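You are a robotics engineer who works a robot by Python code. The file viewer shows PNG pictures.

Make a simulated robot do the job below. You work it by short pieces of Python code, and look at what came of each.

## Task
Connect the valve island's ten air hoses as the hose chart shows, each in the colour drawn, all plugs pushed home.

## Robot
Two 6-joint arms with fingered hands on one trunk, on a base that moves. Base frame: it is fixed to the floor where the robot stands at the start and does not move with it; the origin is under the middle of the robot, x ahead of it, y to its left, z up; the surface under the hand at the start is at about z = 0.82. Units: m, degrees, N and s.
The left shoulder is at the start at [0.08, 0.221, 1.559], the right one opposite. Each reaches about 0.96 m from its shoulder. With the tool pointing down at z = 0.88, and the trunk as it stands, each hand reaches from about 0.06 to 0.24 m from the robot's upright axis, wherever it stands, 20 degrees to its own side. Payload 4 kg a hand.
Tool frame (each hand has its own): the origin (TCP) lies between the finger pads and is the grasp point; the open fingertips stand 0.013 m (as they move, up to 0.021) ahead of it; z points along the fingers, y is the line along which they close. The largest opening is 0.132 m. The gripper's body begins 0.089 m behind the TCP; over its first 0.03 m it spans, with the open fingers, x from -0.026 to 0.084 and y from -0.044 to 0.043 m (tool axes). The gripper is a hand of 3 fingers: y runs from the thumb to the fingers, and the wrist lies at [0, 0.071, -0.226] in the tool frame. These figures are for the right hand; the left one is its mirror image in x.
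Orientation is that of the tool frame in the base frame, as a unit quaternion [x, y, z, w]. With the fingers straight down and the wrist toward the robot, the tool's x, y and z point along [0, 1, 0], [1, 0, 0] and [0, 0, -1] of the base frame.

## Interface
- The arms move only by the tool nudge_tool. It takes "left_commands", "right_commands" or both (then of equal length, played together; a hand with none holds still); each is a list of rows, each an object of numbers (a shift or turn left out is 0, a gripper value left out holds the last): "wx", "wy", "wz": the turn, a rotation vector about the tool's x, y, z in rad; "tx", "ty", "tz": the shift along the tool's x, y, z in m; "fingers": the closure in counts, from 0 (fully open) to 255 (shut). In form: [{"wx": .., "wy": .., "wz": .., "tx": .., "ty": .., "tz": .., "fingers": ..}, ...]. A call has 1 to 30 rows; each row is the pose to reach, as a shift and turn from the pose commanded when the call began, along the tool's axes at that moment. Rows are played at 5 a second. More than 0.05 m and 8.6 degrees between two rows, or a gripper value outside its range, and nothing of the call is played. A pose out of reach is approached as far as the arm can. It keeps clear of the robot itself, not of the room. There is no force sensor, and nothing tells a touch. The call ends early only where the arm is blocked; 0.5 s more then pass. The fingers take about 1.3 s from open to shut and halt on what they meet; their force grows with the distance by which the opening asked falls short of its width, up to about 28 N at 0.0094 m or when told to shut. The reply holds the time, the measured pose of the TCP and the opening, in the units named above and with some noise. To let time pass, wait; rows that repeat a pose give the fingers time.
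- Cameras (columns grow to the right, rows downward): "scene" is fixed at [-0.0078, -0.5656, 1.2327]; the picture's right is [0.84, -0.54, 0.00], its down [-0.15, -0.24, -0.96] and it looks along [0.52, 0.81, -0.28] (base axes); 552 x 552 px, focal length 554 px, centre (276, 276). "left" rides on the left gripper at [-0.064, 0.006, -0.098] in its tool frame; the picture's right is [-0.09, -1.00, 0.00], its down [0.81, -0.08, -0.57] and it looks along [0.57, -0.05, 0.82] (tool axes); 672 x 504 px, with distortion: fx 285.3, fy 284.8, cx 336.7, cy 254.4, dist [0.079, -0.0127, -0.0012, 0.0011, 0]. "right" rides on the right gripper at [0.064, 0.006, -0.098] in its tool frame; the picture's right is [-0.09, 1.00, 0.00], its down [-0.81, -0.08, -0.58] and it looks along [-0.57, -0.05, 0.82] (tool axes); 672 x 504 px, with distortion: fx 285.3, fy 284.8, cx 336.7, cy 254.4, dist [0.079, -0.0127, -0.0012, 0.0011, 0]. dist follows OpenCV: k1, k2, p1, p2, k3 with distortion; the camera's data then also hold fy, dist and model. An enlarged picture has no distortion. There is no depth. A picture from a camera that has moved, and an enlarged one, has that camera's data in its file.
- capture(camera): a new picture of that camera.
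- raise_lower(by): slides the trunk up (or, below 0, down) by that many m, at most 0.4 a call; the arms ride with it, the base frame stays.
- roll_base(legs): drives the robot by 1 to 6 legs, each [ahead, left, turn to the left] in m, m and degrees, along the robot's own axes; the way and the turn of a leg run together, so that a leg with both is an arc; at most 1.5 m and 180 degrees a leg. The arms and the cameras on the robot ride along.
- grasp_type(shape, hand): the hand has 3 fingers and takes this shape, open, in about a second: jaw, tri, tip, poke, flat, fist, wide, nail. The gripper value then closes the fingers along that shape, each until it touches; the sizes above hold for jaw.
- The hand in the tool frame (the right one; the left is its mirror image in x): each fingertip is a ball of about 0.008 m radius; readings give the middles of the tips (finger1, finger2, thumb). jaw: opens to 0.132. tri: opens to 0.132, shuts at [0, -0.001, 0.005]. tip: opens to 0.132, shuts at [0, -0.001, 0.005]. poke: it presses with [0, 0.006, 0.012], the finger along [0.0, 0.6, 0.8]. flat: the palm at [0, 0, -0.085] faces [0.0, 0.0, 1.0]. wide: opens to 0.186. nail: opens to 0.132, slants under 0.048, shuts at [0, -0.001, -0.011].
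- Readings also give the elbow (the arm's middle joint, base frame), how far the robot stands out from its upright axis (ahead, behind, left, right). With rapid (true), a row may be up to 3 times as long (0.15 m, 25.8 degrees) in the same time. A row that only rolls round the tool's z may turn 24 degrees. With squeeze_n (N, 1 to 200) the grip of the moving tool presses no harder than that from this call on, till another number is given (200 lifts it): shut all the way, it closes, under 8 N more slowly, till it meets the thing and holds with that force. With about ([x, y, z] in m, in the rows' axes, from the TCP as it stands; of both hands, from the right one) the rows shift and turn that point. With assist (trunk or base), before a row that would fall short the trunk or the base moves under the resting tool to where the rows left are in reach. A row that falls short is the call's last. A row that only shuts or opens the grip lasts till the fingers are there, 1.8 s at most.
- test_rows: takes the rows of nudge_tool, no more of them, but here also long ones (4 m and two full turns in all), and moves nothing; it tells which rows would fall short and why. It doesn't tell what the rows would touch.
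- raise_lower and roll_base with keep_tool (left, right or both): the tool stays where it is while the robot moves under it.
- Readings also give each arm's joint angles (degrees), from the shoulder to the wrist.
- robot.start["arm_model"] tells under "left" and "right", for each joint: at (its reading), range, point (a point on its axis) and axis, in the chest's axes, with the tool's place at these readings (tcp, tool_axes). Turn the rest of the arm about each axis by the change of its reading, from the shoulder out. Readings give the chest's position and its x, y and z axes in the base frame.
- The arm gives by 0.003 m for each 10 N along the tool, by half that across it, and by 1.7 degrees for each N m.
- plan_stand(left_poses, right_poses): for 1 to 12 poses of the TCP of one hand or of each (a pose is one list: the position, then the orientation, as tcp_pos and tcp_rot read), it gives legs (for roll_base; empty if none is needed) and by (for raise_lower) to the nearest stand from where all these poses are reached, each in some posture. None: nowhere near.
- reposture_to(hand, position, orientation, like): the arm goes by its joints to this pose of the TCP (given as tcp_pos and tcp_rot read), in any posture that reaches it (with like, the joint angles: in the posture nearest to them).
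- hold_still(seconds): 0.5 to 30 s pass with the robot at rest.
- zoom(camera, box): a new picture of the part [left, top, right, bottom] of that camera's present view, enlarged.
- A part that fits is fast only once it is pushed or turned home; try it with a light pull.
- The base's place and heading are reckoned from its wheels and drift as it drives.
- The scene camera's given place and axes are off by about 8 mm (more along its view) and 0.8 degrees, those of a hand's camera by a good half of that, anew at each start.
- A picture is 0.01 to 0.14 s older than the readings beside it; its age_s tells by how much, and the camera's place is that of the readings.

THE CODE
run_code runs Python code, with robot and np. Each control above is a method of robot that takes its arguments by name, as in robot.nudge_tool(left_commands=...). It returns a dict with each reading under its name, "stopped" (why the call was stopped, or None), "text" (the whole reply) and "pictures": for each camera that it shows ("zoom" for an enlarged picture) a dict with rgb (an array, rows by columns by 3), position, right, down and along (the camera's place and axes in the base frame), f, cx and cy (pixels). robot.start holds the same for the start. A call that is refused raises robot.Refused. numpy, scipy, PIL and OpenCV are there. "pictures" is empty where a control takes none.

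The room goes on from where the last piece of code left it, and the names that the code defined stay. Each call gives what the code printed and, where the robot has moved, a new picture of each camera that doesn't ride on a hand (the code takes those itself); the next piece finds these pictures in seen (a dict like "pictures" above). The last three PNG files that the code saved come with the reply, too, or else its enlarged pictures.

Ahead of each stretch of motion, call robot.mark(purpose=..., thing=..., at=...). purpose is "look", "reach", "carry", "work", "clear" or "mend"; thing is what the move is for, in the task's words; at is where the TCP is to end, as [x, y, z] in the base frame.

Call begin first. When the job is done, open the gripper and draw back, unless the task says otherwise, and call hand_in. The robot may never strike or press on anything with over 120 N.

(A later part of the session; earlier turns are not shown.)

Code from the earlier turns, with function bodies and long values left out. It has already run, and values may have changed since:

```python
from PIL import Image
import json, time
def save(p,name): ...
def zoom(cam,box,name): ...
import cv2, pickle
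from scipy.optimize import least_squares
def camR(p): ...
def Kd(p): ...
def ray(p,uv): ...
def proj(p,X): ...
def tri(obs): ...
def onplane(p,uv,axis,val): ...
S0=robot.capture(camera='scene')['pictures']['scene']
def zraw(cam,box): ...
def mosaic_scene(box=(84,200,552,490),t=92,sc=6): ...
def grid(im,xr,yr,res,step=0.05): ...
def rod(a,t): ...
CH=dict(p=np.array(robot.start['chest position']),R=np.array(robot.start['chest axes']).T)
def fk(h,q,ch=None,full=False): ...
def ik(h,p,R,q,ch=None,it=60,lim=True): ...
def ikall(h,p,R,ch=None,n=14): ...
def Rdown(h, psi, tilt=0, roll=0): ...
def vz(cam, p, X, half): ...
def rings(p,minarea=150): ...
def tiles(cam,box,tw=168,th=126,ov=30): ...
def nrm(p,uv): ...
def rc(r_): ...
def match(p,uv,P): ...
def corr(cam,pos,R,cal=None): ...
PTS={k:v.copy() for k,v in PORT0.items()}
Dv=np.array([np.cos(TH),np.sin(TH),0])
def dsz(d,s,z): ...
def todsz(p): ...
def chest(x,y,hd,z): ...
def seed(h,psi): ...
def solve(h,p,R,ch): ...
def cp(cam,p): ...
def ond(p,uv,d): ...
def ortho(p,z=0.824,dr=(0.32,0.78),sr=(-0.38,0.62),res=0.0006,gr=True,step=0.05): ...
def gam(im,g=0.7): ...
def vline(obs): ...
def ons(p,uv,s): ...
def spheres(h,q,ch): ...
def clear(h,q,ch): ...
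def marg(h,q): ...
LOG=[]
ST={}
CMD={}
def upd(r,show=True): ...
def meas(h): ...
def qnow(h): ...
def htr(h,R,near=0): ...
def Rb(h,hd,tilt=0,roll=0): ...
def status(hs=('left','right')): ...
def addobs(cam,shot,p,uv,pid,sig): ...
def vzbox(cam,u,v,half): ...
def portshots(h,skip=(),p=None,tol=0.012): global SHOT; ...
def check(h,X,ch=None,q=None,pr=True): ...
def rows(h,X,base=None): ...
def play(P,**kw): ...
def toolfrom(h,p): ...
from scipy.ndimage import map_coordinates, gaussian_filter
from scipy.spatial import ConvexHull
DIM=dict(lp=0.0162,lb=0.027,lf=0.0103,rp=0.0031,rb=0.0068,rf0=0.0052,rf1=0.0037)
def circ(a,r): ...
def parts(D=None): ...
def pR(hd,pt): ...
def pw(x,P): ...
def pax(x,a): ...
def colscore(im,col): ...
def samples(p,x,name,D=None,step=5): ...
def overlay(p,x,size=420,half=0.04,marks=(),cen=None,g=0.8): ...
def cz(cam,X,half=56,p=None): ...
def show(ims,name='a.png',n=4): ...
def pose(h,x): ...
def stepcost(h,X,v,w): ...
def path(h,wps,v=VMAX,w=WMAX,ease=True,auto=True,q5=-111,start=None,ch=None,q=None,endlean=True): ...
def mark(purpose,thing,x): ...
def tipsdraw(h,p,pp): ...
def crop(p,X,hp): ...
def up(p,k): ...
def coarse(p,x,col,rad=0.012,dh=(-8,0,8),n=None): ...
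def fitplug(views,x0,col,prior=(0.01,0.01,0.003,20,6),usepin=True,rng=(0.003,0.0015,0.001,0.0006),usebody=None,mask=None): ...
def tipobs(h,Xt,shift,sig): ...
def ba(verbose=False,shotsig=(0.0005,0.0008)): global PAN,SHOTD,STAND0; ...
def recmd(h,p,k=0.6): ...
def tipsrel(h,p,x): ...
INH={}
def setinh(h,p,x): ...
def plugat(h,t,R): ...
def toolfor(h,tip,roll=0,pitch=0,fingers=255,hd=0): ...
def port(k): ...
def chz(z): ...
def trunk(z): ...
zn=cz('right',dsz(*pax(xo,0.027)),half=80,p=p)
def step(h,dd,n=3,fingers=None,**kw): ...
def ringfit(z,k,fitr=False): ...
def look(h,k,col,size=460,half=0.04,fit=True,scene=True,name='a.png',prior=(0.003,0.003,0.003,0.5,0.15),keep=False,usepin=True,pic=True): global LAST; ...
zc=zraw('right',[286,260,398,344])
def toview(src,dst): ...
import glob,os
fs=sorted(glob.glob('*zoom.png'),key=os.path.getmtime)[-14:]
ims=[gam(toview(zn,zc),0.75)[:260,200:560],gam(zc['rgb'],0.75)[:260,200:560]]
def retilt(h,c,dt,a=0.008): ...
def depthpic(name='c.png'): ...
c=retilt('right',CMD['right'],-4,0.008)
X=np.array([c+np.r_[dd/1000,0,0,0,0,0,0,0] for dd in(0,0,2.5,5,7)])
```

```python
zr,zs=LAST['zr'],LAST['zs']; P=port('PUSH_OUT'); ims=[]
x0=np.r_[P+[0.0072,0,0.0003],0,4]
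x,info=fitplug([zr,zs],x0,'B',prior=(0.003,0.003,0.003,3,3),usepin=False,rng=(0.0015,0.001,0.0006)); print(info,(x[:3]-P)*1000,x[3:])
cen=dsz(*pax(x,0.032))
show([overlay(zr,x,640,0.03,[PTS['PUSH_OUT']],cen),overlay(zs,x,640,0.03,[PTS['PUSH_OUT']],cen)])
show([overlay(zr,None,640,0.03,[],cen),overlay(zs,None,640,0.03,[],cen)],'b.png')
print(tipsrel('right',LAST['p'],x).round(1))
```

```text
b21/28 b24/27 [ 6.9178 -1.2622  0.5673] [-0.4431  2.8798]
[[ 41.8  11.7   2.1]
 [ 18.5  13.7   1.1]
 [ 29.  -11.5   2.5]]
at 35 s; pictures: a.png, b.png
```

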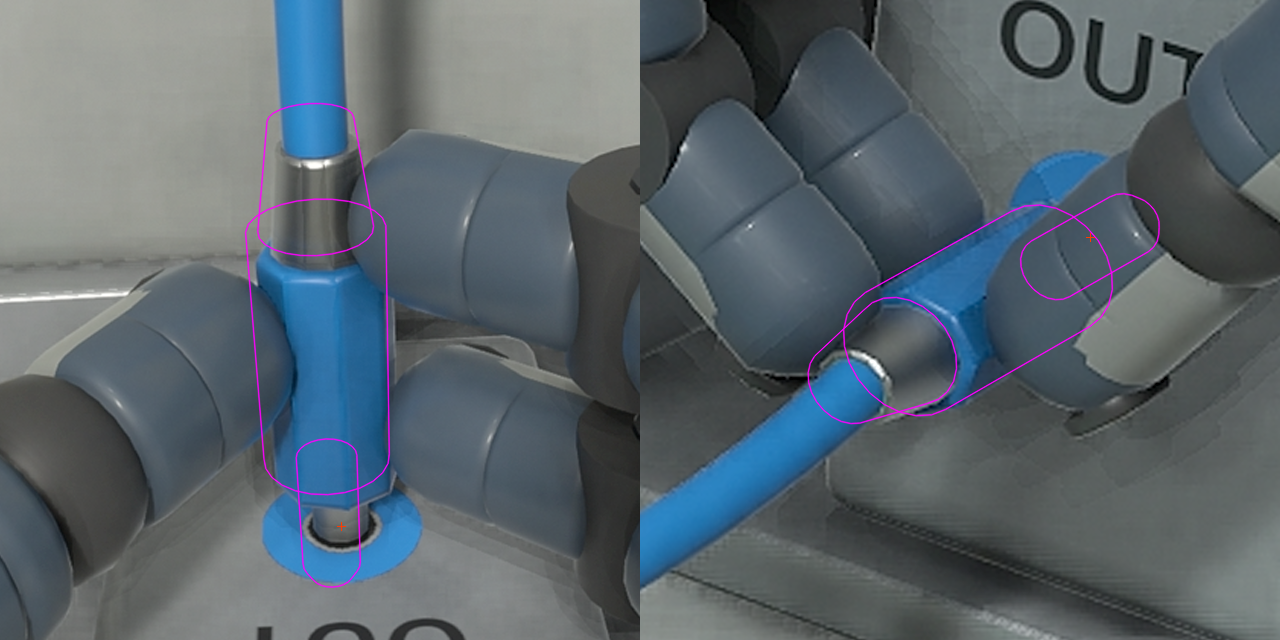

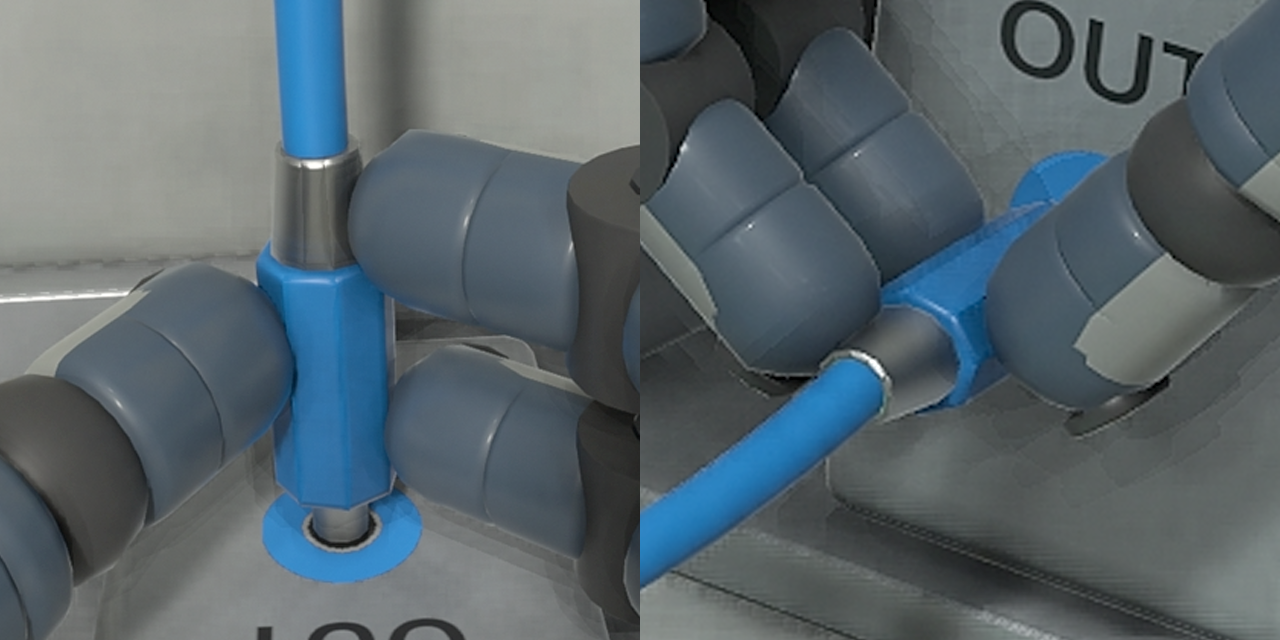

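```python
def two(name='a.png',h='right',k='PUSH_OUT',size=480):
    p=robot.capture(camera=h)['pictures'][h]; cen=PTS[k]-0.022*Dv; zr=cz(h,cen,half=84,p=p); zs=cz('scene',cen,half=46,p=S0); sh,n=ringfit(zr,k)
    if sh is not None: zr['position']=zr['position']+sh
    xa=np.r_[port(k)+[0.0072,0,0],0,0]; ms=[dsz(*pax(xa,a)) for a in(0.0072,0.0414,0.0517)]
    show([overlay(zr,None,size,0.034,ms,cen),overlay(zs,None,size,0.034,ms,cen)],name)
    t,R=toolfrom(h,p); print('tool-cmd',(todsz(t+sh-pose(h,CMD[h])[0])*1000).round(1),'htr',htr(h,R).round(2),ST[h+'_fingertips'],ST['chest position'])
    global LAST; LAST=dict(p=p,zr=zr,zs=zs,cen=cen)
two('b.png')
step('right',[0,0,2.2],n=4)
two(); depthpic()
```

```text
tool-cmd [-4.2  0.8 -0.7] htr [ 2.77  2.43 -0.21] [[0.0118, 0.0115, 0.004], [-0.0116, 0.0122, 0.0048], [0.0003, -0.0123, 0.0035]] [0.0036, 0.0989, 1.3997]
tool-cmd [-3.5  0.7 -2.1] htr [ 2.78  2.39 -0.03] [[0.0118, 0.0115, 0.004], [-0.0116, 0.0122, 0.0048], [0.0003, -0.0123, 0.0035]] [0.0035, 0.0988, 1.3996]
at 36 s; pictures: scene, b.png, a.png, c.png
```

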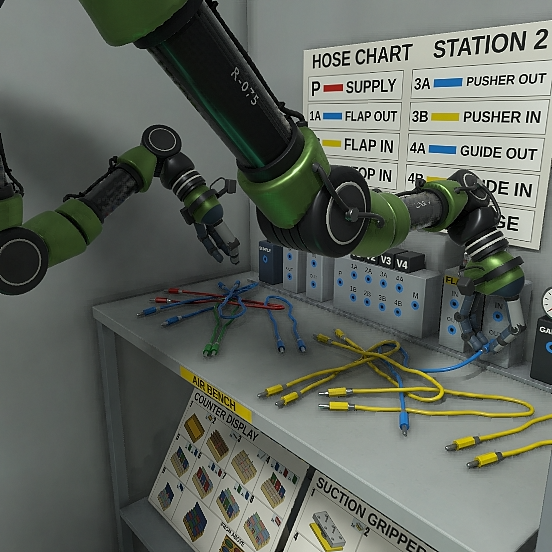

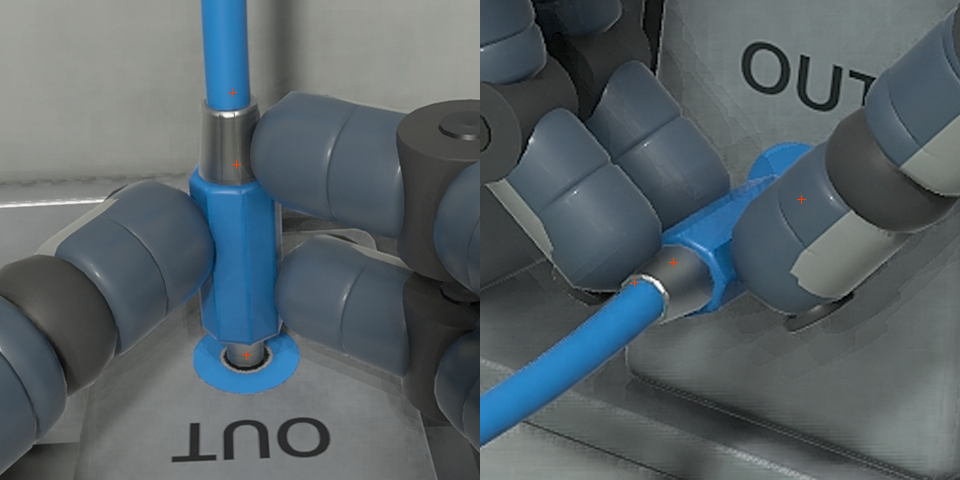

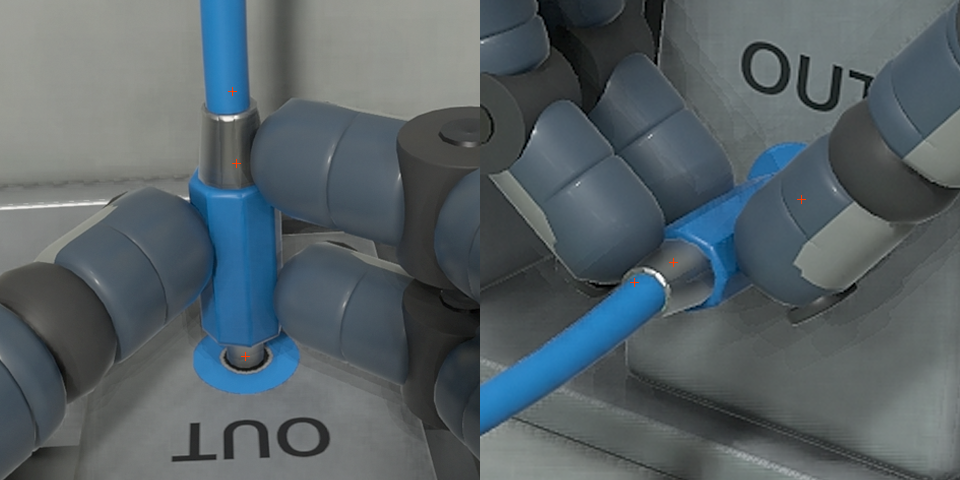

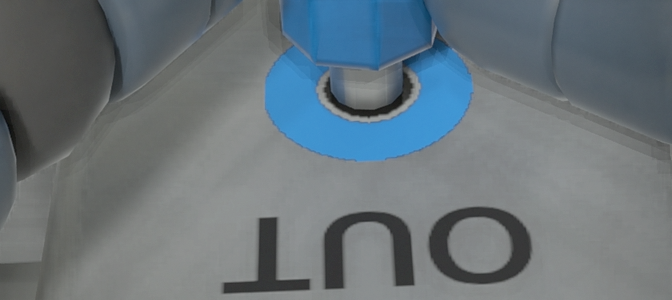

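```python
mark('mend','blue hose plug in PUSHER OUT',CMD['right'])
c=CMD['right'].copy()
r1=c+[-0.002,0,-0.001,0,0,0,0,0]; r2=r1.copy(); r2[6]=212
r3=r2+[-0.0095,0,-0.0025,0,2.4,0,0,0]
play({'right':np.array([r1,r2,0.5*(r2+r3),r3])},squeeze_n=28)
two('b.png'); print(CMD['right'])
```

```text
tool-cmd [-2.5  1.  -1.1] htr [ 2.81  4.97 -0.1 ] [[0.0126, 0.0183, 0.0039], [-0.012, 0.0185, 0.0046], [-0.0009, -0.0196, 0.0035]] [0.004, 0.0987, 1.3996]
[  0.7014  -0.1415   0.8705   2.8917   5.0062   0.     212.       0.    ]
at 38 s; pictures: scene, b.png
```

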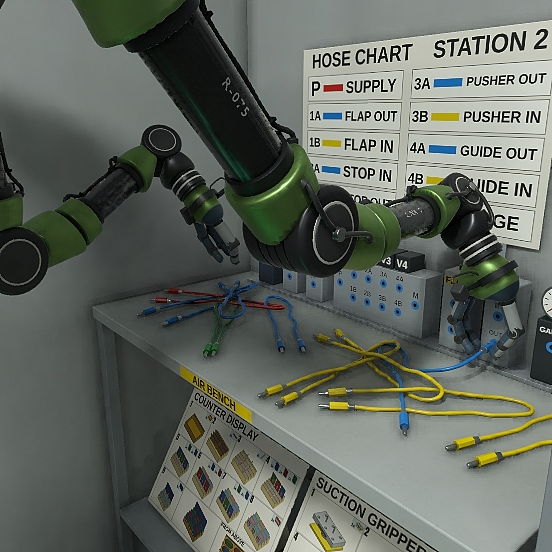

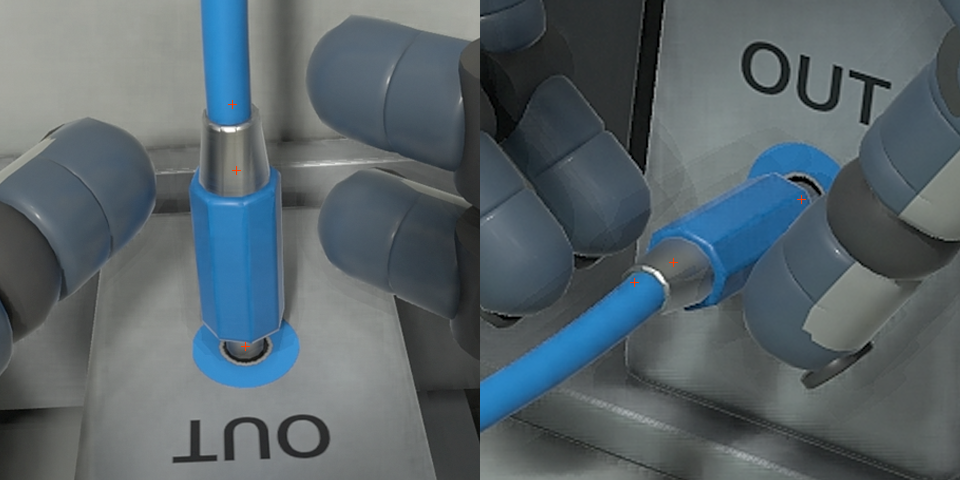

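```python
zr,zs=LAST['zr'],LAST['zs']
x0=np.r_[P+[0.0085,0,0.0],0,2]
x,info=fitplug([zr,zs],x0,'B',prior=(0.003,0.003,0.003,3,3),usepin=False,rng=(0.0015,0.001,0.0006)); print(info,(x[:3]-P)*1000,x[3:])
cen=dsz(*pax(x,0.032))
show([overlay(zr,x,640,0.03,[PTS['PUSH_OUT']],cen),overlay(zs,x,640,0.03,[PTS['PUSH_OUT']],cen)])
show([overlay(zr,None,640,0.03,[],cen),overlay(zs,None,640,0.03,[],cen)],'b.png')
print(tipsrel('right',LAST['p'],x).round(1))
```

```text
b53/55 b30/34 [10.09   -0.2489 -1.9081] [ 0.2047 -0.7918]
[[ 57.1  17.7  -1.8]
 [ 32.6  19.   -0. ]
 [ 42.  -19.5   0.1]]
at 38 s; pictures: a.png, b.png
```

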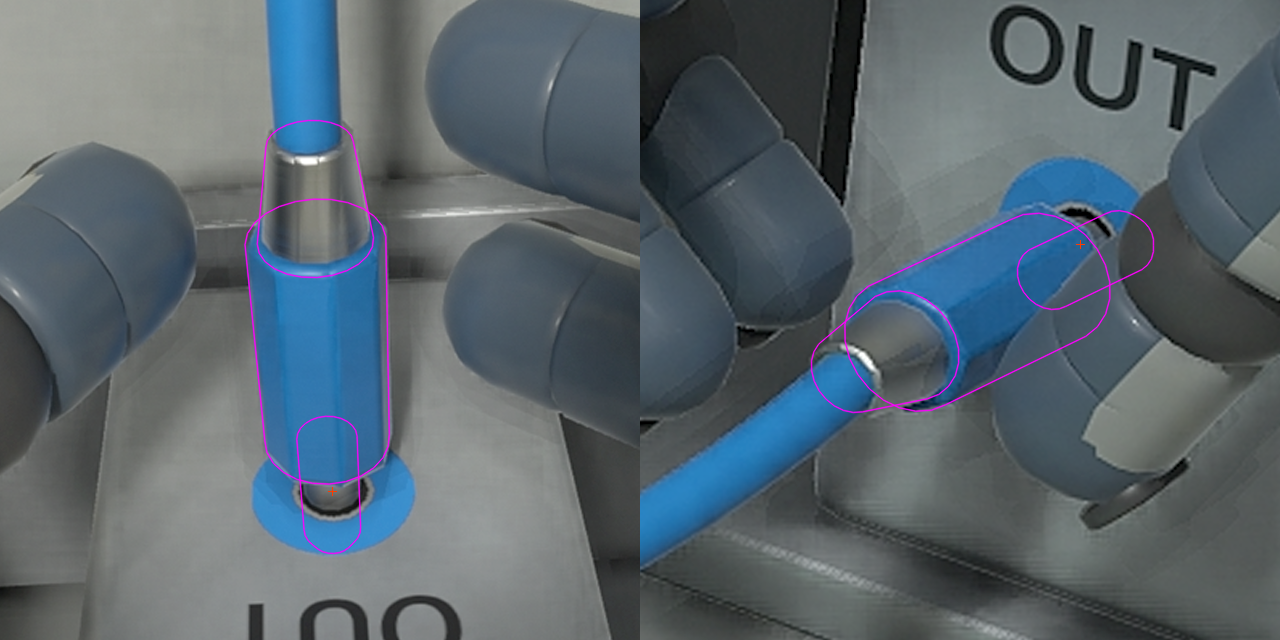

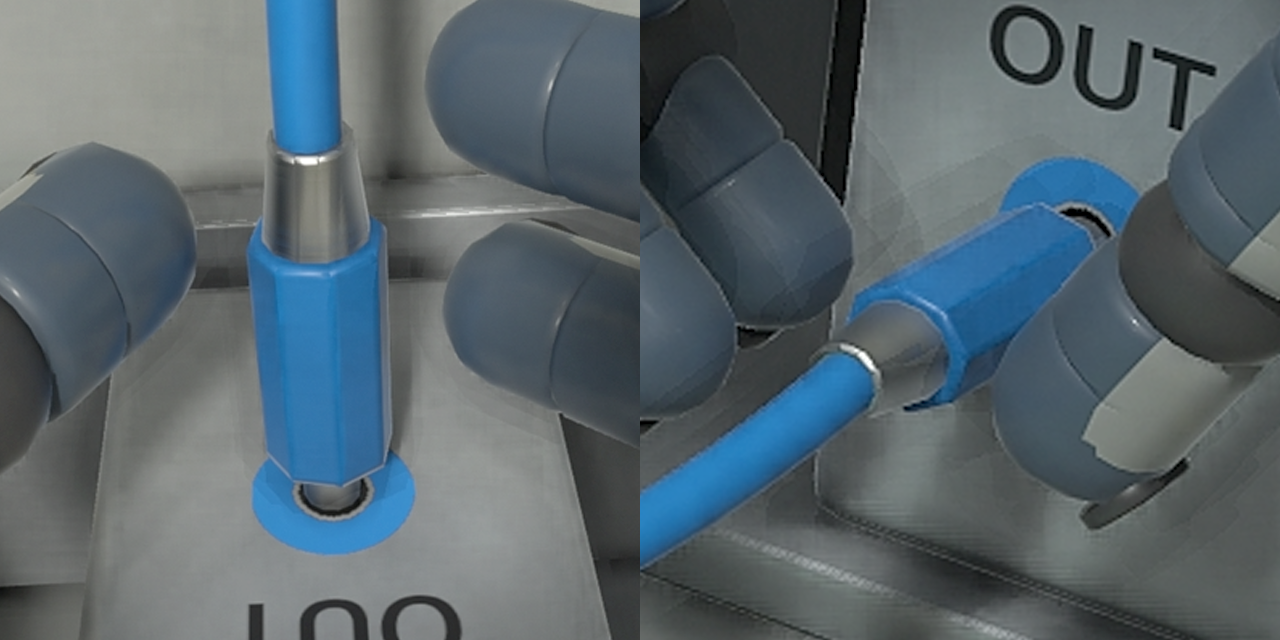

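```python
p=LAST['p']; ZA=cp('right',zraw('right',[130,130,602,484])); ZB=cp('scene',zraw('scene',[425,262,535,372]))
show([gam(ZA['rgb'],0.75)],'a.png');show([gam(ZB['rgb'],0.75)],'b.png')
```

```text
at 38 s; pictures: a.png, b.png
```

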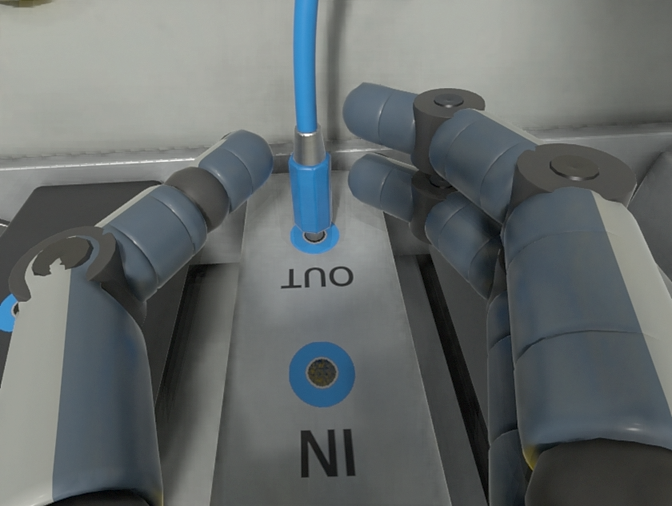

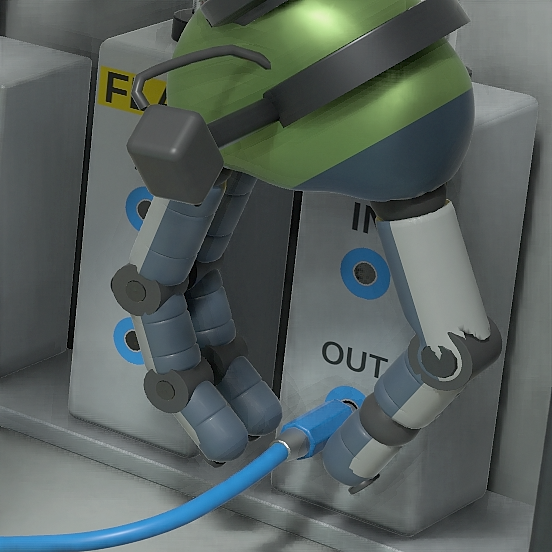

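```python
t,R=toolfrom('right',p)
for n,(ua,ub) in dict(f_dist=((448,100),(165,390)),f_mid=((574,166),(135,291)),th_band=((198,196),(385,420)),th_mid=((60,258),(438,362)),f_tip=((367,108),(226,440)),th_tip=((249,154),(346,462))).items():
    X,e=tri([(ZA,ua),(ZB,ub)]); print(n,(R.T@(X-t)*1000).round(1),np.round(np.array(e)*1000,1))
print(ST['right_fingertips'])
DIM.update(rb=0.0065,rf0=0.0049,rf1=0.0037,rh=0.0029)
def capsules(h,t,R):
    C=[]; T=np.array(ST[h+'_fingertips'])
    for f_ in T[:2]: j1=f_+[0,0.0165,-0.0135]; j2=j1+[0,0.0085,-0.027]; C+=[(f_,j1,0.008),(j1,j2,0.0095),(j2,np.array([f_[0],0.03,-0.09]),0.011)]
    f_=T[2]; j2=f_+[0,-0.033,-0.034]; C+=[(f_+[0,0.001,0.001],j2,0.009),(j2,np.array([0,-0.03,-0.09]),0.012)]
    return [(t+R@a_,t+R@b_,r) for a_,b_,r in C]
def hidden(o,X,caps,mg):
    V=X-o; dist=np.linalg.norm(V,axis=1); V/=dist[:,None]; out=np.zeros(len(X),bool)
    for a_,b_,r in caps:
        S=a_+np.linspace(0,1,9)[:,None]*(b_-a_)-o; al=V@S.T; pd=np.sqrt(np.maximum((S*S).sum(1)[None]-al**2,0))
        out|=((pd<r+mg)&(al-np.sqrt(np.maximum(r*r-pd*pd,0))<dist[:,None]+0.001)).any(1)
    return out
def octa(roll):
    a_=np.radians(roll+45*np.arange(8)); f=lambda a:np.stack([np.full(8,-a),DIM['rb']*np.cos(a_),DIM['rb']*np.sin(a_)],1)
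    return np.vstack([f(DIM['lp']+0.0001),f(DIM['lp']+DIM['lb']-0.0003)])
def parts2(x):
    P=parts(); L=DIM['lp']+DIM['lb']+DIM['lf']; P['body']=octa(x[5]); P['hose']=np.vstack([circ(L,DIM['rh']),circ(L+0.012,DIM['rh'])]); return P
def samples2(p,x,step):
    P=parts2(x); W={k:pw(x,v) for k,v in P.items()}; uv={k:proj(p,v) for k,v in W.items()}; H={k:ConvexHull(v).vertices for k,v in uv.items()}
    poly={k:uv[k][H[k]].astype('f4') for k in P}; ins=lambda k,q:cv2.pointPolygonTest(poly[k],(float(q[0]),float(q[1])),True)
    ax=((p['position']-dsz(*x[:3]))@pR(x[3],x[4])[:,0]); rear=ax<-0.06; front=ax>-0.01; out={}
    for name in P:
        U=uv[name]; hv=H[name]; acc=0; M=[]
        for i,j in zip(hv,np.roll(hv,-1)):
            L=np.linalg.norm(U[j]-U[i])
            if L<1e-6: continue
            n=np.array([U[j,1]-U[i,1],U[i,0]-U[j,0]])/L
            while acc<L:
                tt=acc/L; q=U[i]+(U[j]-U[i])*tt; acc+=step; m=step*0.5
                if name=='body': ok=ins('pin',q)<-m or rear; ok=ok and (ins('fer',q)<-m or front); pol=1
                elif name=='pin': ok=ins('body',q)<-m or (front and ins('body',q)>m); pol=0
                elif name=='fer': ok=rear and ins('body',q)>m; pol=-1
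                else: ok=rear and i<24 and j<24 and ins('fer',q)>0; pol=1
                if ok: M.append((i,j,tt,q,n,W[name][i]+(W[name][j]-W[name][i])*tt))
            acc-=L
        if M: out[name]=(pol,*[np.array([m[k] for m in M]) for k in range(6)])
    return out
def fit2(views,x0,col,caps=(),prior=(0.003,0.003,0.003,4,4),rng=(0.0015,0.001,0.0006),rolls=(0,15,30),usepin=True,extra=None,mg=(0.0012,0.002)):
    SC=[gaussian_filter(colscore(p['rgb'],col),0.8) for p in views]; GI=[gaussian_filter(p['rgb'].astype('f4'),(1,1,0)) for p in views]
    x0=np.array(x0,float); c0=pax(x0,0.0288); best=None
    for rl in (rolls if len(x0)==5 else [x0[5]]):
        x=np.r_[x0[:5],rl]
        for it,rg in enumerate(rng):
            G=[]
            for p,sc,gi in zip(views,SC,GI):
                mm=np.linalg.norm(dsz(*c0)-p['position'])/p['f']; N=max(3,int(rg/mm)); ts=np.arange(-N-2,N+2.1,0.5); tt=ts[4:-4]; Hh,Ww=sc.shape
                for name,(pol,I,J,T,Q,Nn,X3) in samples2(p,x,max(2.5,0.0008/mm)).items():
                    if name=='pin' and not(usepin and it>0): continue
                    ok=(Q[:,0]>3)&(Q[:,0]<Ww-3)&(Q[:,1]>3)&(Q[:,1]<Hh-3)
                    if len(caps): ok&=~hidden(p['position'],X3,caps,mg[1] if p.get('cam')=='scene' else mg[0])
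                    M=[]
                    for k in np.where(ok)[0]:
                        c=(Q[k]+ts[:,None]*Nn[k]-0.5).T[::-1]
                        if pol: v=map_coordinates(sc,c,order=1,mode='nearest'); g=pol*(v[:-8]-v[8:]); thr=0.35
                        else:
                            v=np.stack([map_coordinates(gi[...,m],c,order=1,mode='nearest') for m in range(3)],1); g=np.linalg.norm(v[:-8]-v[8:],axis=1)/100; g=np.minimum(g,0.3+0.1*g); thr=0.12
                        m=int((g*np.exp(-0.5*(tt/N/0.9)**2)).argmax())
                        if g[m]<thr: continue
                        sl=slice(max(m-4,0),m+5); w_=np.clip(g[sl]-0.6*g[m],0,None); M.append((k,Q[k]+Nn[k]*(tt[sl]@w_/w_.sum())))
                    if M: K=np.array([m[0] for m in M]); G.append((p,name,mm,I[K],J[K],T[K],np.array([m[1] for m in M]),Nn[K],ok.sum()))
            def f(y,raw=False):
                P=parts2(y); r=[]
                for p,name,mm,i,j,t,q,n,_ in G:
                    U=proj(p,pw(y,P[name])); r.append(((U[i]+(U[j]-U[i])*t[:,None]-q)*n).sum(1)*mm/max(0.00025,rg/4))
                if raw: return r
                e=np.concatenate(r); return np.r_[0.8*np.sign(e)*np.sqrt(np.log1p(e*e)),np.r_[pax(y,0.0288)-c0,y[3:5]-x0[3:5]]/prior,(y[5]-rl)/15,extra(y) if extra else []]
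            s=least_squares(f,x,x_scale=np.r_[1e-3,1e-3,1e-3,1,1,5]); x=s.x
        rr=f(x,True); score=sum(np.exp(-0.5*r*r).sum() for r in rr)
        if best is None or score>best[0]:
            sd=np.sqrt(np.diag(np.linalg.inv(s.jac.T@s.jac)))
            best=(score,x,' '.join('%s%s%d/%d'%(g[0].get('cam','?')[0],g[1][0],int((np.abs(r)<1.2).sum()),g[8]) for g,r in zip(G,rr))+' sd %s'%(sd[:5]*[1000,1000,1000,1,1]).round(1))
    return best[1],best[2]
_ov=overlay
def overlay(p,x,size=420,half=0.04,marks=(),cen=None,g=0.8):
    c3=pw(x,np.array([[-0.026,0,0]]))[0] if cen is None else cen
    im=_ov(p,None,size,half,marks,c3,g)
    if x is not None:
        c=proj(p,c3)[0]; k=size/(2*half*p['f']/((c3-p['position'])@p['along'])); P=parts2(np.r_[x,0][:6]); P['hose']=P['hose'][:24]
        for name,v in P.items():
            U=(proj(p,pw(x,v))-c)*k+size/2-0.5; cv2.polylines(im,[(U[ConvexHull(U).vertices]*16).astype(np.int32)],True,(255,0,255),1,cv2.LINE_AA,4)
    return im
zr,zs=LAST['zr'],LAST['zs']; caps=capsules('right',t,R)
t0=time.time(); x,info=fit2([zr,zs],np.r_[P+[0.0085,0,-0.0004],0,1.5],'B',caps,usepin=False); print(time.time()-t0,info,(x[:3]-P)*1000,x[3:])
show([overlay(zr,x,640,0.03,[PTS['PUSH_OUT']],cen),overlay(zs,x,640,0.03,[PTS['PUSH_OUT']],cen)])
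print(tipsrel('right',LAST['p'],x).round(1))
```

```text
f_dist [ 19.9  34.  -12. ] [0.4 0.4]
f_mid [ 21.   45.4 -43.7] [0.5 0.5]
th_band [  1.  -29.3 -14.6] [0.1 0.1]
th_mid [ 10.5 -48.1 -43.9] [0.2 0.2]
f_tip [12.3 16.8  3.2] [0.2 0.2]
th_tip [  1.  -17.8   4. ] [0.1 0.1]
[[0.0126, 0.0183, 0.0039], [-0.012, 0.0185, 0.0046], [-0.0009, -0.0196, 0.0035]]
3.374450445175171 rb65/75 rf19/20 rh8/10 sb29/49 sf25/29 sh11/11 sd [0.1 0.1 0.2 0.2 0.3] [ 9.3835 -0.1003 -0.3519] [  0.2965   1.7914 -22.1985]
[[ 56.4  17.7  -0.8]
 [ 31.9  18.9  -0.1]
 [ 41.3 -19.6   0.4]]
at 38 s; pictures: a.png
```

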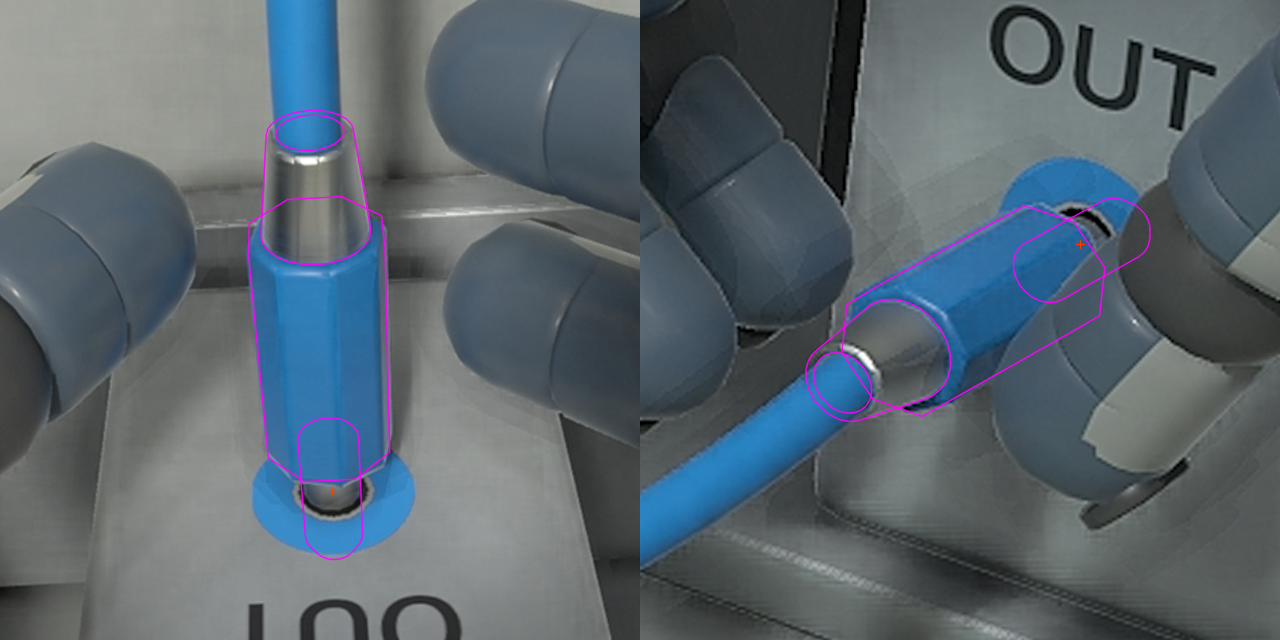

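```python
def look(h,k,col,x0=None,size=440,half=0.036,name='a.png',prior=(0.003,0.003,0.003,3,3),keep=True,usepin=False,pic=True,rolls=(0,15,30),scene=True,rng=(0.0015,0.001,0.0006),extra=None):
    p=robot.capture(camera=h)['pictures'][h]; t,R=toolfrom(h,p); xm=plugat(h,t,R); P=PTS[k]
    cen=0.5*(P+dsz(*pax(xm if x0 is None else x0,0.052))); zr=cz(h,cen,half=84,p=p); zs=cz('scene',cen,half=46,p=S0)
    sh,n=ringfit(zr,k)
    if sh is None or n<20: sh=np.zeros(3)
    zr['position']=zr['position']+sh; xm[:3]+=todsz(sh); t=t+sh
    x,info=fit2([zr,zs] if scene else [zr],xm if x0 is None else x0,col,capsules(h,t,R),prior=prior,usepin=usepin,rolls=rolls,rng=rng,extra=extra)
    if keep: INH[h]=(R.T@(dsz(*x[:3])-t),R.T@pR(x[3],x[4])[:,0])
    print('ring',n,(todsz(sh)*1000).round(1),info,'\n tip-port',((x[:3]-port(k))*1000).round(1),'hd,pitch,roll',x[3:].round(1),'| vs model',((x[:5]-xm)*[1000,1000,1000,1,1]).round(1),'| tool-cmd',(todsz(t-pose(h,CMD[h])[0])*1000).round(1),(htr(h,R)-CMD[h][3:6]).round(2),'lean',round(CH['R'][:,0][2]*1000,1))
    ims=[overlay(zr,x,size,half,[P],cen),overlay(zs,x,size,half,[P],cen)]
    if pic: show(ims,name)
    global LAST; LAST=dict(p=p,zr=zr,zs=zs,x=x,cen=cen,ims=ims,t=t,R=R); return x
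c=CMD['right'].copy(); r1=c+[0.0035,-0.0003,0.0002,0,0,0,0,0]; r2=r1.copy(); r2[6]=255
play({'right':np.array([r1,r2])},squeeze_n=28); print(ST['right_fingertips'],ST['right_gripper_width'])
x=look('right','PUSH_OUT','B',x0=x); print(tipsrel('right',LAST['p'],x).round(1))
```

```text
[[0.0119, 0.0102, 0.0051], [-0.0119, 0.0118, 0.0048], [0.0008, -0.0107, 0.0038]] 0.0089
ring 66 [0.4 0.1 0.4] rb36/43 rf12/15 rh5/8 sb8/22 sf10/11 sh5/11 sd [0.1 0.2 0.2 0.3 0.3] 
 tip-port [ 9.5  0.3 -0.5] hd,pitch,roll [  0.6   1.1 -21.4] | vs model [ 3.2  0.6 -0.2  0.8 -0.2] | tool-cmd [-2.3  0.5 -1.7] [-0.15 -0.13 -0.11] lean -2.7
[[ 52.1   8.7  -3.3]
 [ 28.4  11.2  -1.4]
 [ 40.3 -11.8  -1.2]]
at 39 s; pictures: scene, a.png
```

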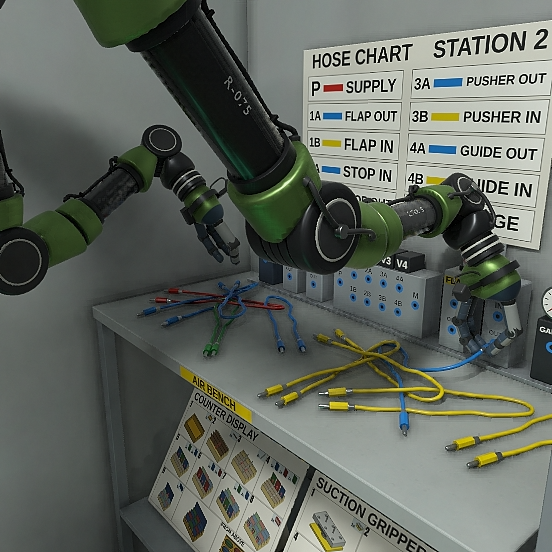

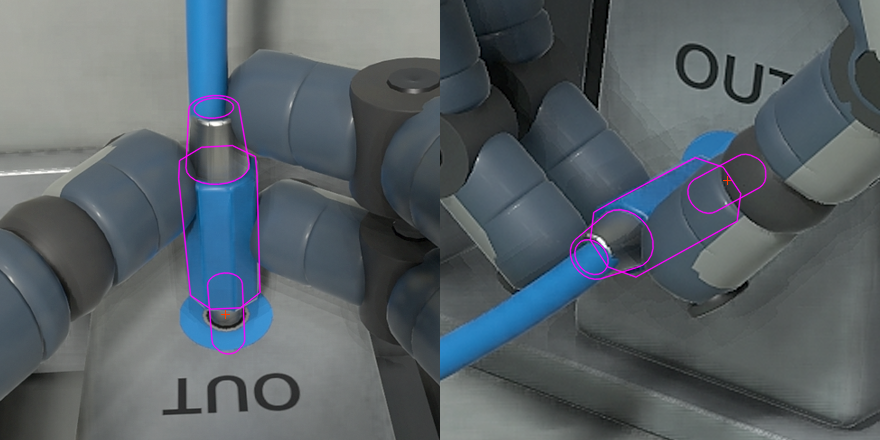

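```python
mark('work','blue hose plug into PUSHER OUT',CMD['right']+[0.008,0,0,0,0,0,0,0])
c=retilt('right',CMD['right'],-1.3,0.008); c[2]+=0.0008
X=np.array([c+np.r_[dd/1000,0,0,0,0,0,0,0] for dd in(1,3,5)])
play({'right':X}); print(ST['right_fingertips'])
x=look('right','PUSH_OUT','B',rolls=(-22,)); depthpic()
```

```text
[[0.0119, 0.0102, 0.0051], [-0.0119, 0.0118, 0.0048], [0.0008, -0.0107, 0.0038]]
ring 65 [-0.5 -0.5 -0.5] rb40/48 rf9/14 rh7/7 sb16/31 sf9/9 sh5/11 sd [0.1 0.2 0.3 0.3 0.4] 
 tip-port [10.5  0.4 -0.1] hd,pitch,roll [  0.7   0.1 -19.7] | vs model [ 0.2  0.1 -0.2  0.2  0.8] | tool-cmd [-6.5  0.6 -1.4] [-0.24 -0.67 -0.04] lean -1.6
at 40 s; pictures: scene, a.png, c.png
```

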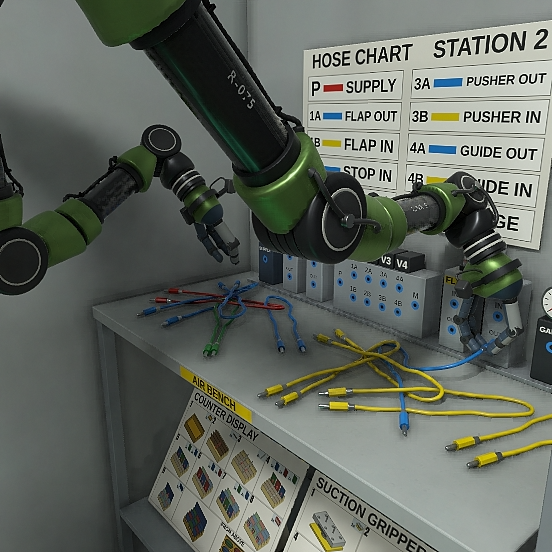

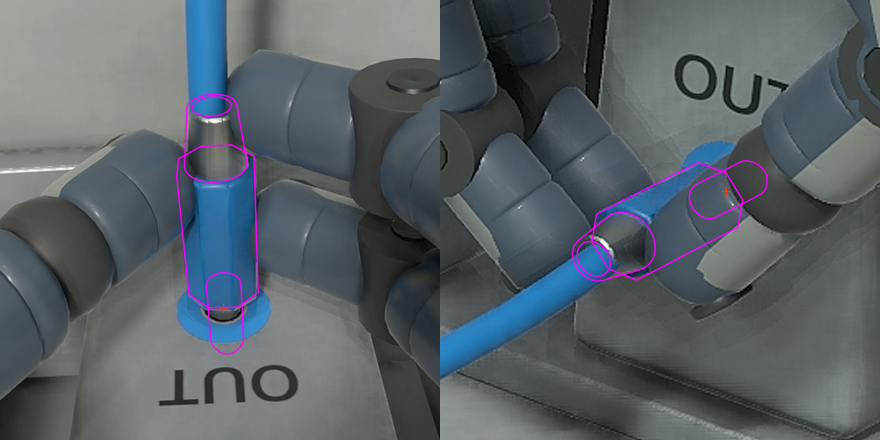

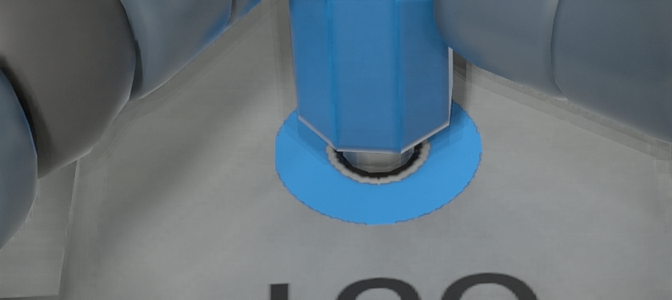

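```python
step('right',[4,0,0],n=3); print(ST['right_fingertips'])
x=look('right','PUSH_OUT','B',rolls=(-22,)); depthpic()
```

```text
[[0.0119, 0.0102, 0.0051], [-0.0119, 0.0118, 0.0048], [0.0008, -0.0107, 0.0038]]
ring 65 [ 0.1 -1.1  0.1] rb34/44 rf14/15 rh4/8 sb19/33 sf10/14 sh4/12 sd [0.1 0.2 0.2 0.3 0.4] 
 tip-port [12.   0.1 -0.7] hd,pitch,roll [  0.4  -0.1 -23.9] | vs model [-1.1 -0.1  1.1 -0.4 -0. ] | tool-cmd [-7.8  0.3 -3. ] [-0.09 -0.82 -0.13] lean -0.9
at 41 s; pictures: scene, a.png, c.png
```

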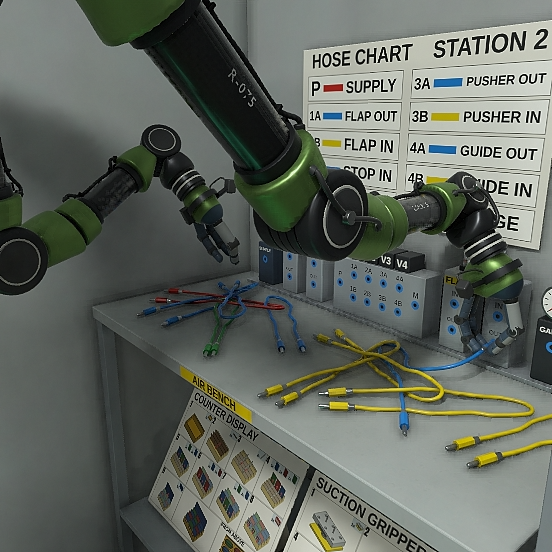

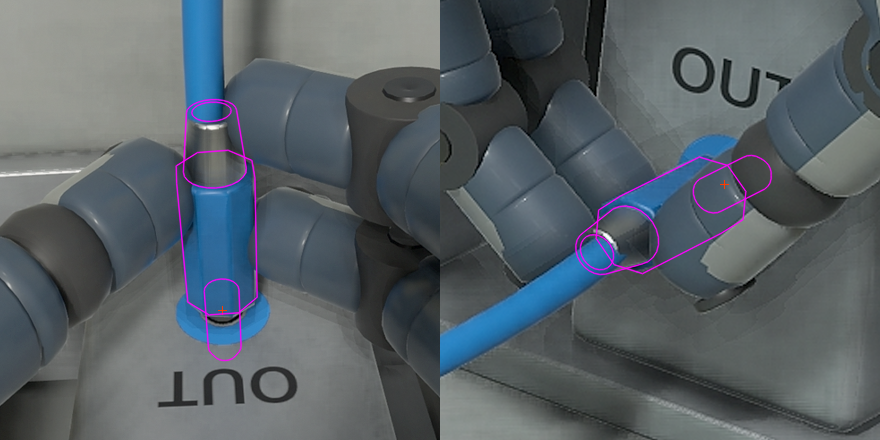

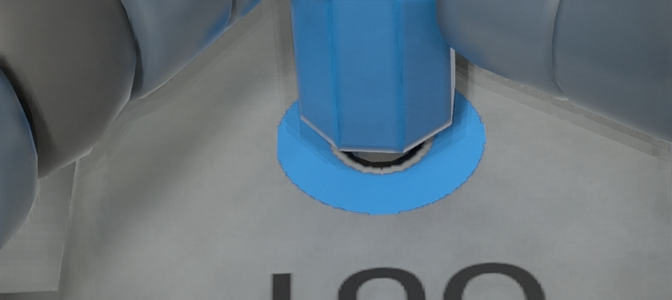

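```python
step('right',[0,0,-1.5],n=3)
x=look('right','PUSH_OUT','B',rolls=(-22,),pic=False); depthpic()
```

```text
ring 66 [-0.8 -0.8 -0.8] rb30/43 rf13/15 rh1/9 sb5/26 sf9/14 sh9/12 sd [0.1 0.2 0.3 0.3 0.4] 
 tip-port [14.2  0.7 -0.7] hd,pitch,roll [  1.4   0.9 -20.5] | vs model [-0.1  0.6  1.   1.1  1. ] | tool-cmd [-5.4  0.2 -2.5] [-0.19 -0.86 -0.05] lean -1.0
at 42 s; pictures: scene, c.png
```

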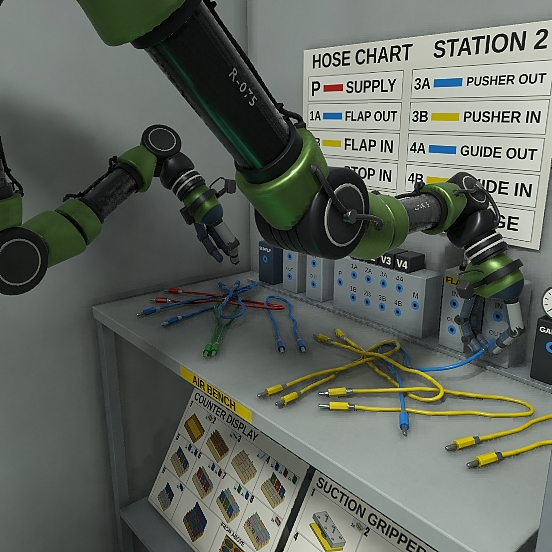

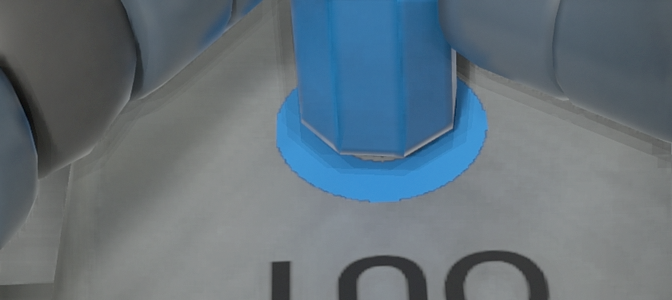

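```python
step('right',[2,0,-1.0],n=3)
x=look('right','PUSH_OUT','B',rolls=(-22,),pic=False); depthpic(); print(ST['right_fingertips'],ST['chest position'])
```

```text
ring 66 [-0.9  0.8 -0.8] rb19/44 rf7/14 rh5/7 sb8/21 sf8/10 sh10/11 sd [0.2 0.2 0.4 0.4 0.5] 
 tip-port [15.6  1.3  0.6] hd,pitch,roll [  2.5   2.1 -16.1] | vs model [ 0.7  0.5 -0.1  1.   1.1] | tool-cmd [-6.8  0.4 -0.2] [-0.16 -0.71 -0.13] lean -1.1
[[0.0119, 0.0102, 0.0051], [-0.0119, 0.0118, 0.0048], [0.0008, -0.0107, 0.0038]] [0.0021, 0.0999, 1.3997]
at 43 s; pictures: scene, c.png
```

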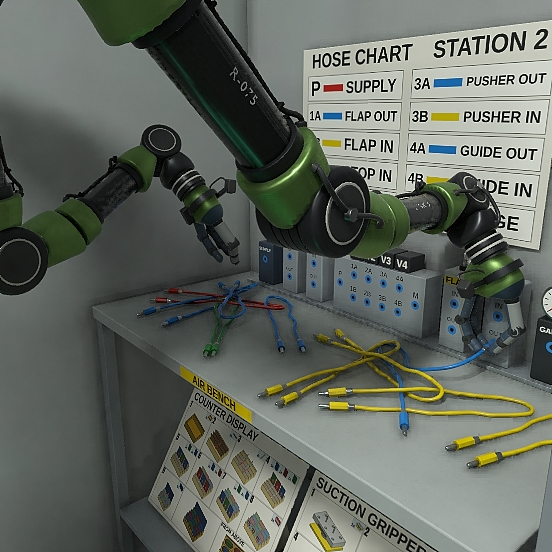

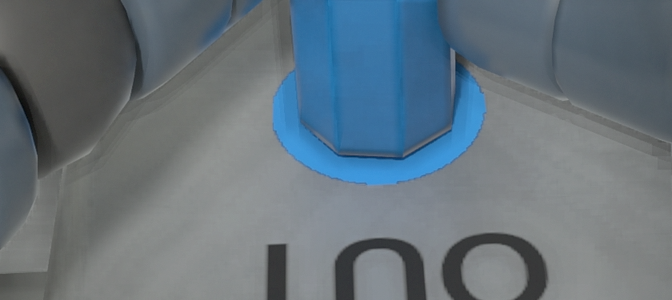

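```python
step('right',[1.5,0,0],n=2)
x=look('right','PUSH_OUT','B',rolls=(-22,),pic=False); depthpic(); print(ST['right_fingertips'],ST['chest position'],CMD['right'])
```

```text
ring 64 [-0.9  0.8 -0.8] rb23/54 rf6/14 rh4/7 sb19/26 sf3/11 sh8/11 sd [0.2 0.3 0.2 0.4 0.3] 
 tip-port [15.9  1.3  4.1] hd,pitch,roll [  2.5   6.1 -24.4] | vs model [-0.  -0.1  3.5  0.1  4. ] | tool-cmd [-8.   0.4 -0.2] [-0.18 -0.77 -0.14] lean -0.7
[[0.0119, 0.0102, 0.0051], [-0.0119, 0.0118, 0.0048], [0.0008, -0.0107, 0.0038]] [0.0017, 0.0998, 1.3997] [  0.7174  -0.1418   0.8698   2.8917   3.7062   0.     255.       0.    ]
at 44 s; pictures: scene, c.png
```

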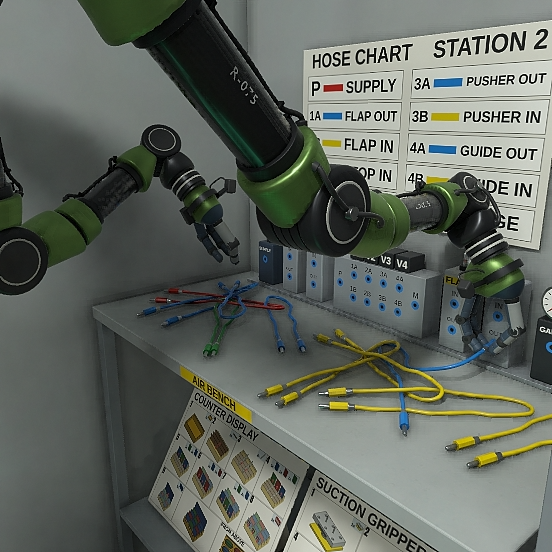

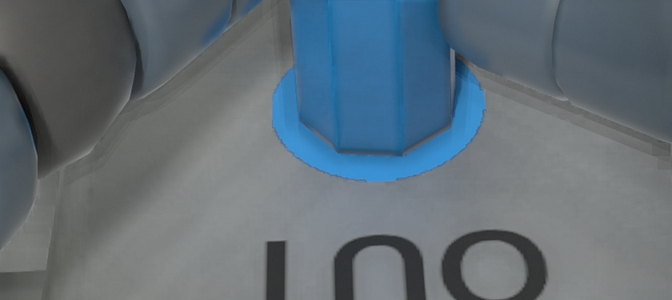

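```python
step('right',[-7.2,0,-0.8],n=3)
two('b.png'); depthpic(); print(CH['R'][2,0])
```

```text
tool-cmd [-1.4  0.6  0.6] htr [ 2.74  3.46 -0.12] [[0.0119, 0.0102, 0.0051], [-0.0119, 0.0118, 0.0048], [0.0008, -0.0107, 0.0038]] [0.0052, 0.0995, 1.3994]
-0.0024591345871366518
at 44 s; pictures: scene, b.png, c.png
```

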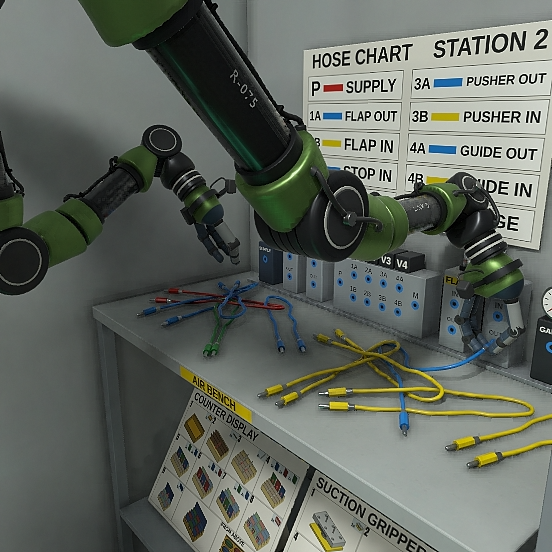

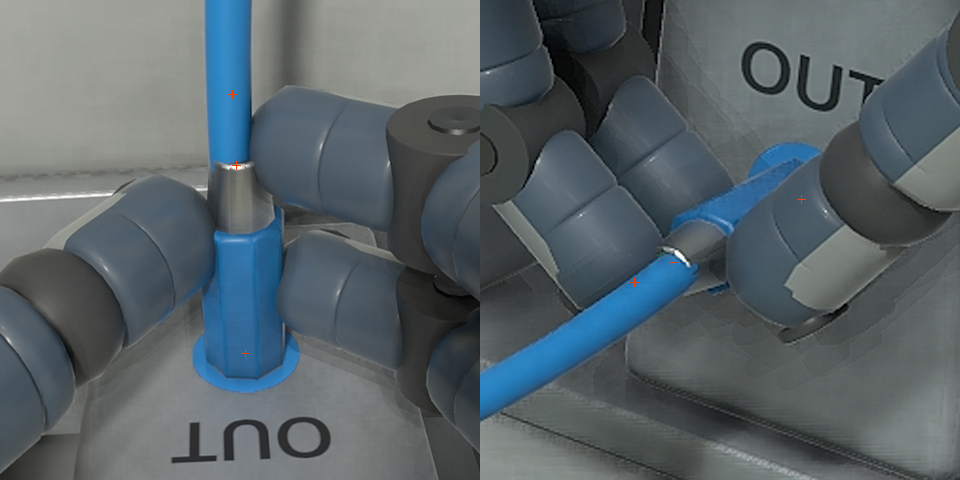

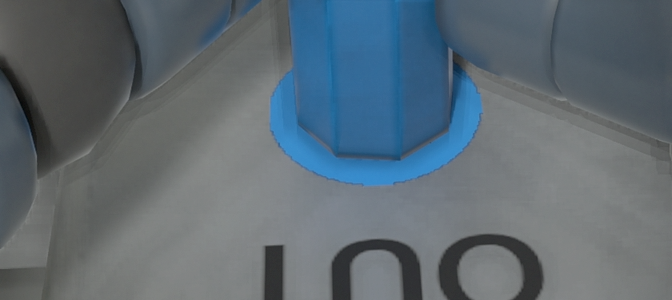

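```python
mark('clear','blue hose plug',CMD['right']+[-0.03,0,0.06,0,0,0,0,0])
r1=CMD['right']+[0.0008,0,0,0,0,0,0,0]; r1[6]=210
play({'right':np.array([r1])})
_s2=samples2; NOFRONT=[False]
def samples2(p,x,step):
    out=_s2(p,x,step)
    if NOFRONT[0] and 'body' in out:
        pol,I,J,T,Q,Nn,X3=out['body']; a=-((X3-dsz(*x[:3]))@pR(x[3],x[4]))[:,0]; ok=a>DIM['lp']+(0.0075 if p.get('cam')=='scene' else 0.003)
        out['body']=(pol,I[ok],J[ok],T[ok],Q[ok],Nn[ok],X3[ok])
    return out
def seat(h,k,col,depth=0.016,**kw):
    NOFRONT[0]=(col=='B'); P=port(k)
    ex=lambda y:(pax(y,y[0]-P[0])[1:]-P[1:]-[0,-0.0003])/0.0002
    try: x=look(h,k,col,x0=np.r_[P+[depth,0,-0.0003],0,0.3],prior=(0.004,0.003,0.003,0.8,0.8),extra=ex,keep=False,**kw)
    finally: NOFRONT[0]=False
    return x
x=seat('right','PUSH_OUT','B',size=560,half=0.03)
SM=mosaic_scene((300,290,552,490)); Image.fromarray(gam(ortho(cp('scene',SM),sr=(-0.36,0.22),dr=(0.34,0.76)))).save('b.png')
```

```text
ring 64 [-0.5 -0.7 -0.5] rb43/49 rf20/20 rh9/10 sb35/38 sf28/28 sh10/11 sd [0.1 0.1 0.2 0.2 0.3] 
 tip-port [15.8  0.  -0.2] hd,pitch,roll [-0.3  1.  22.3] | vs model [ 0.8 -2.5 -3.  -2.8 -5.6] | tool-cmd [-2.5  1.6 -1. ] [-0.15 -0.32 -0.11] lean -2.6
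at 46 s; pictures: scene, a.png, b.png
```

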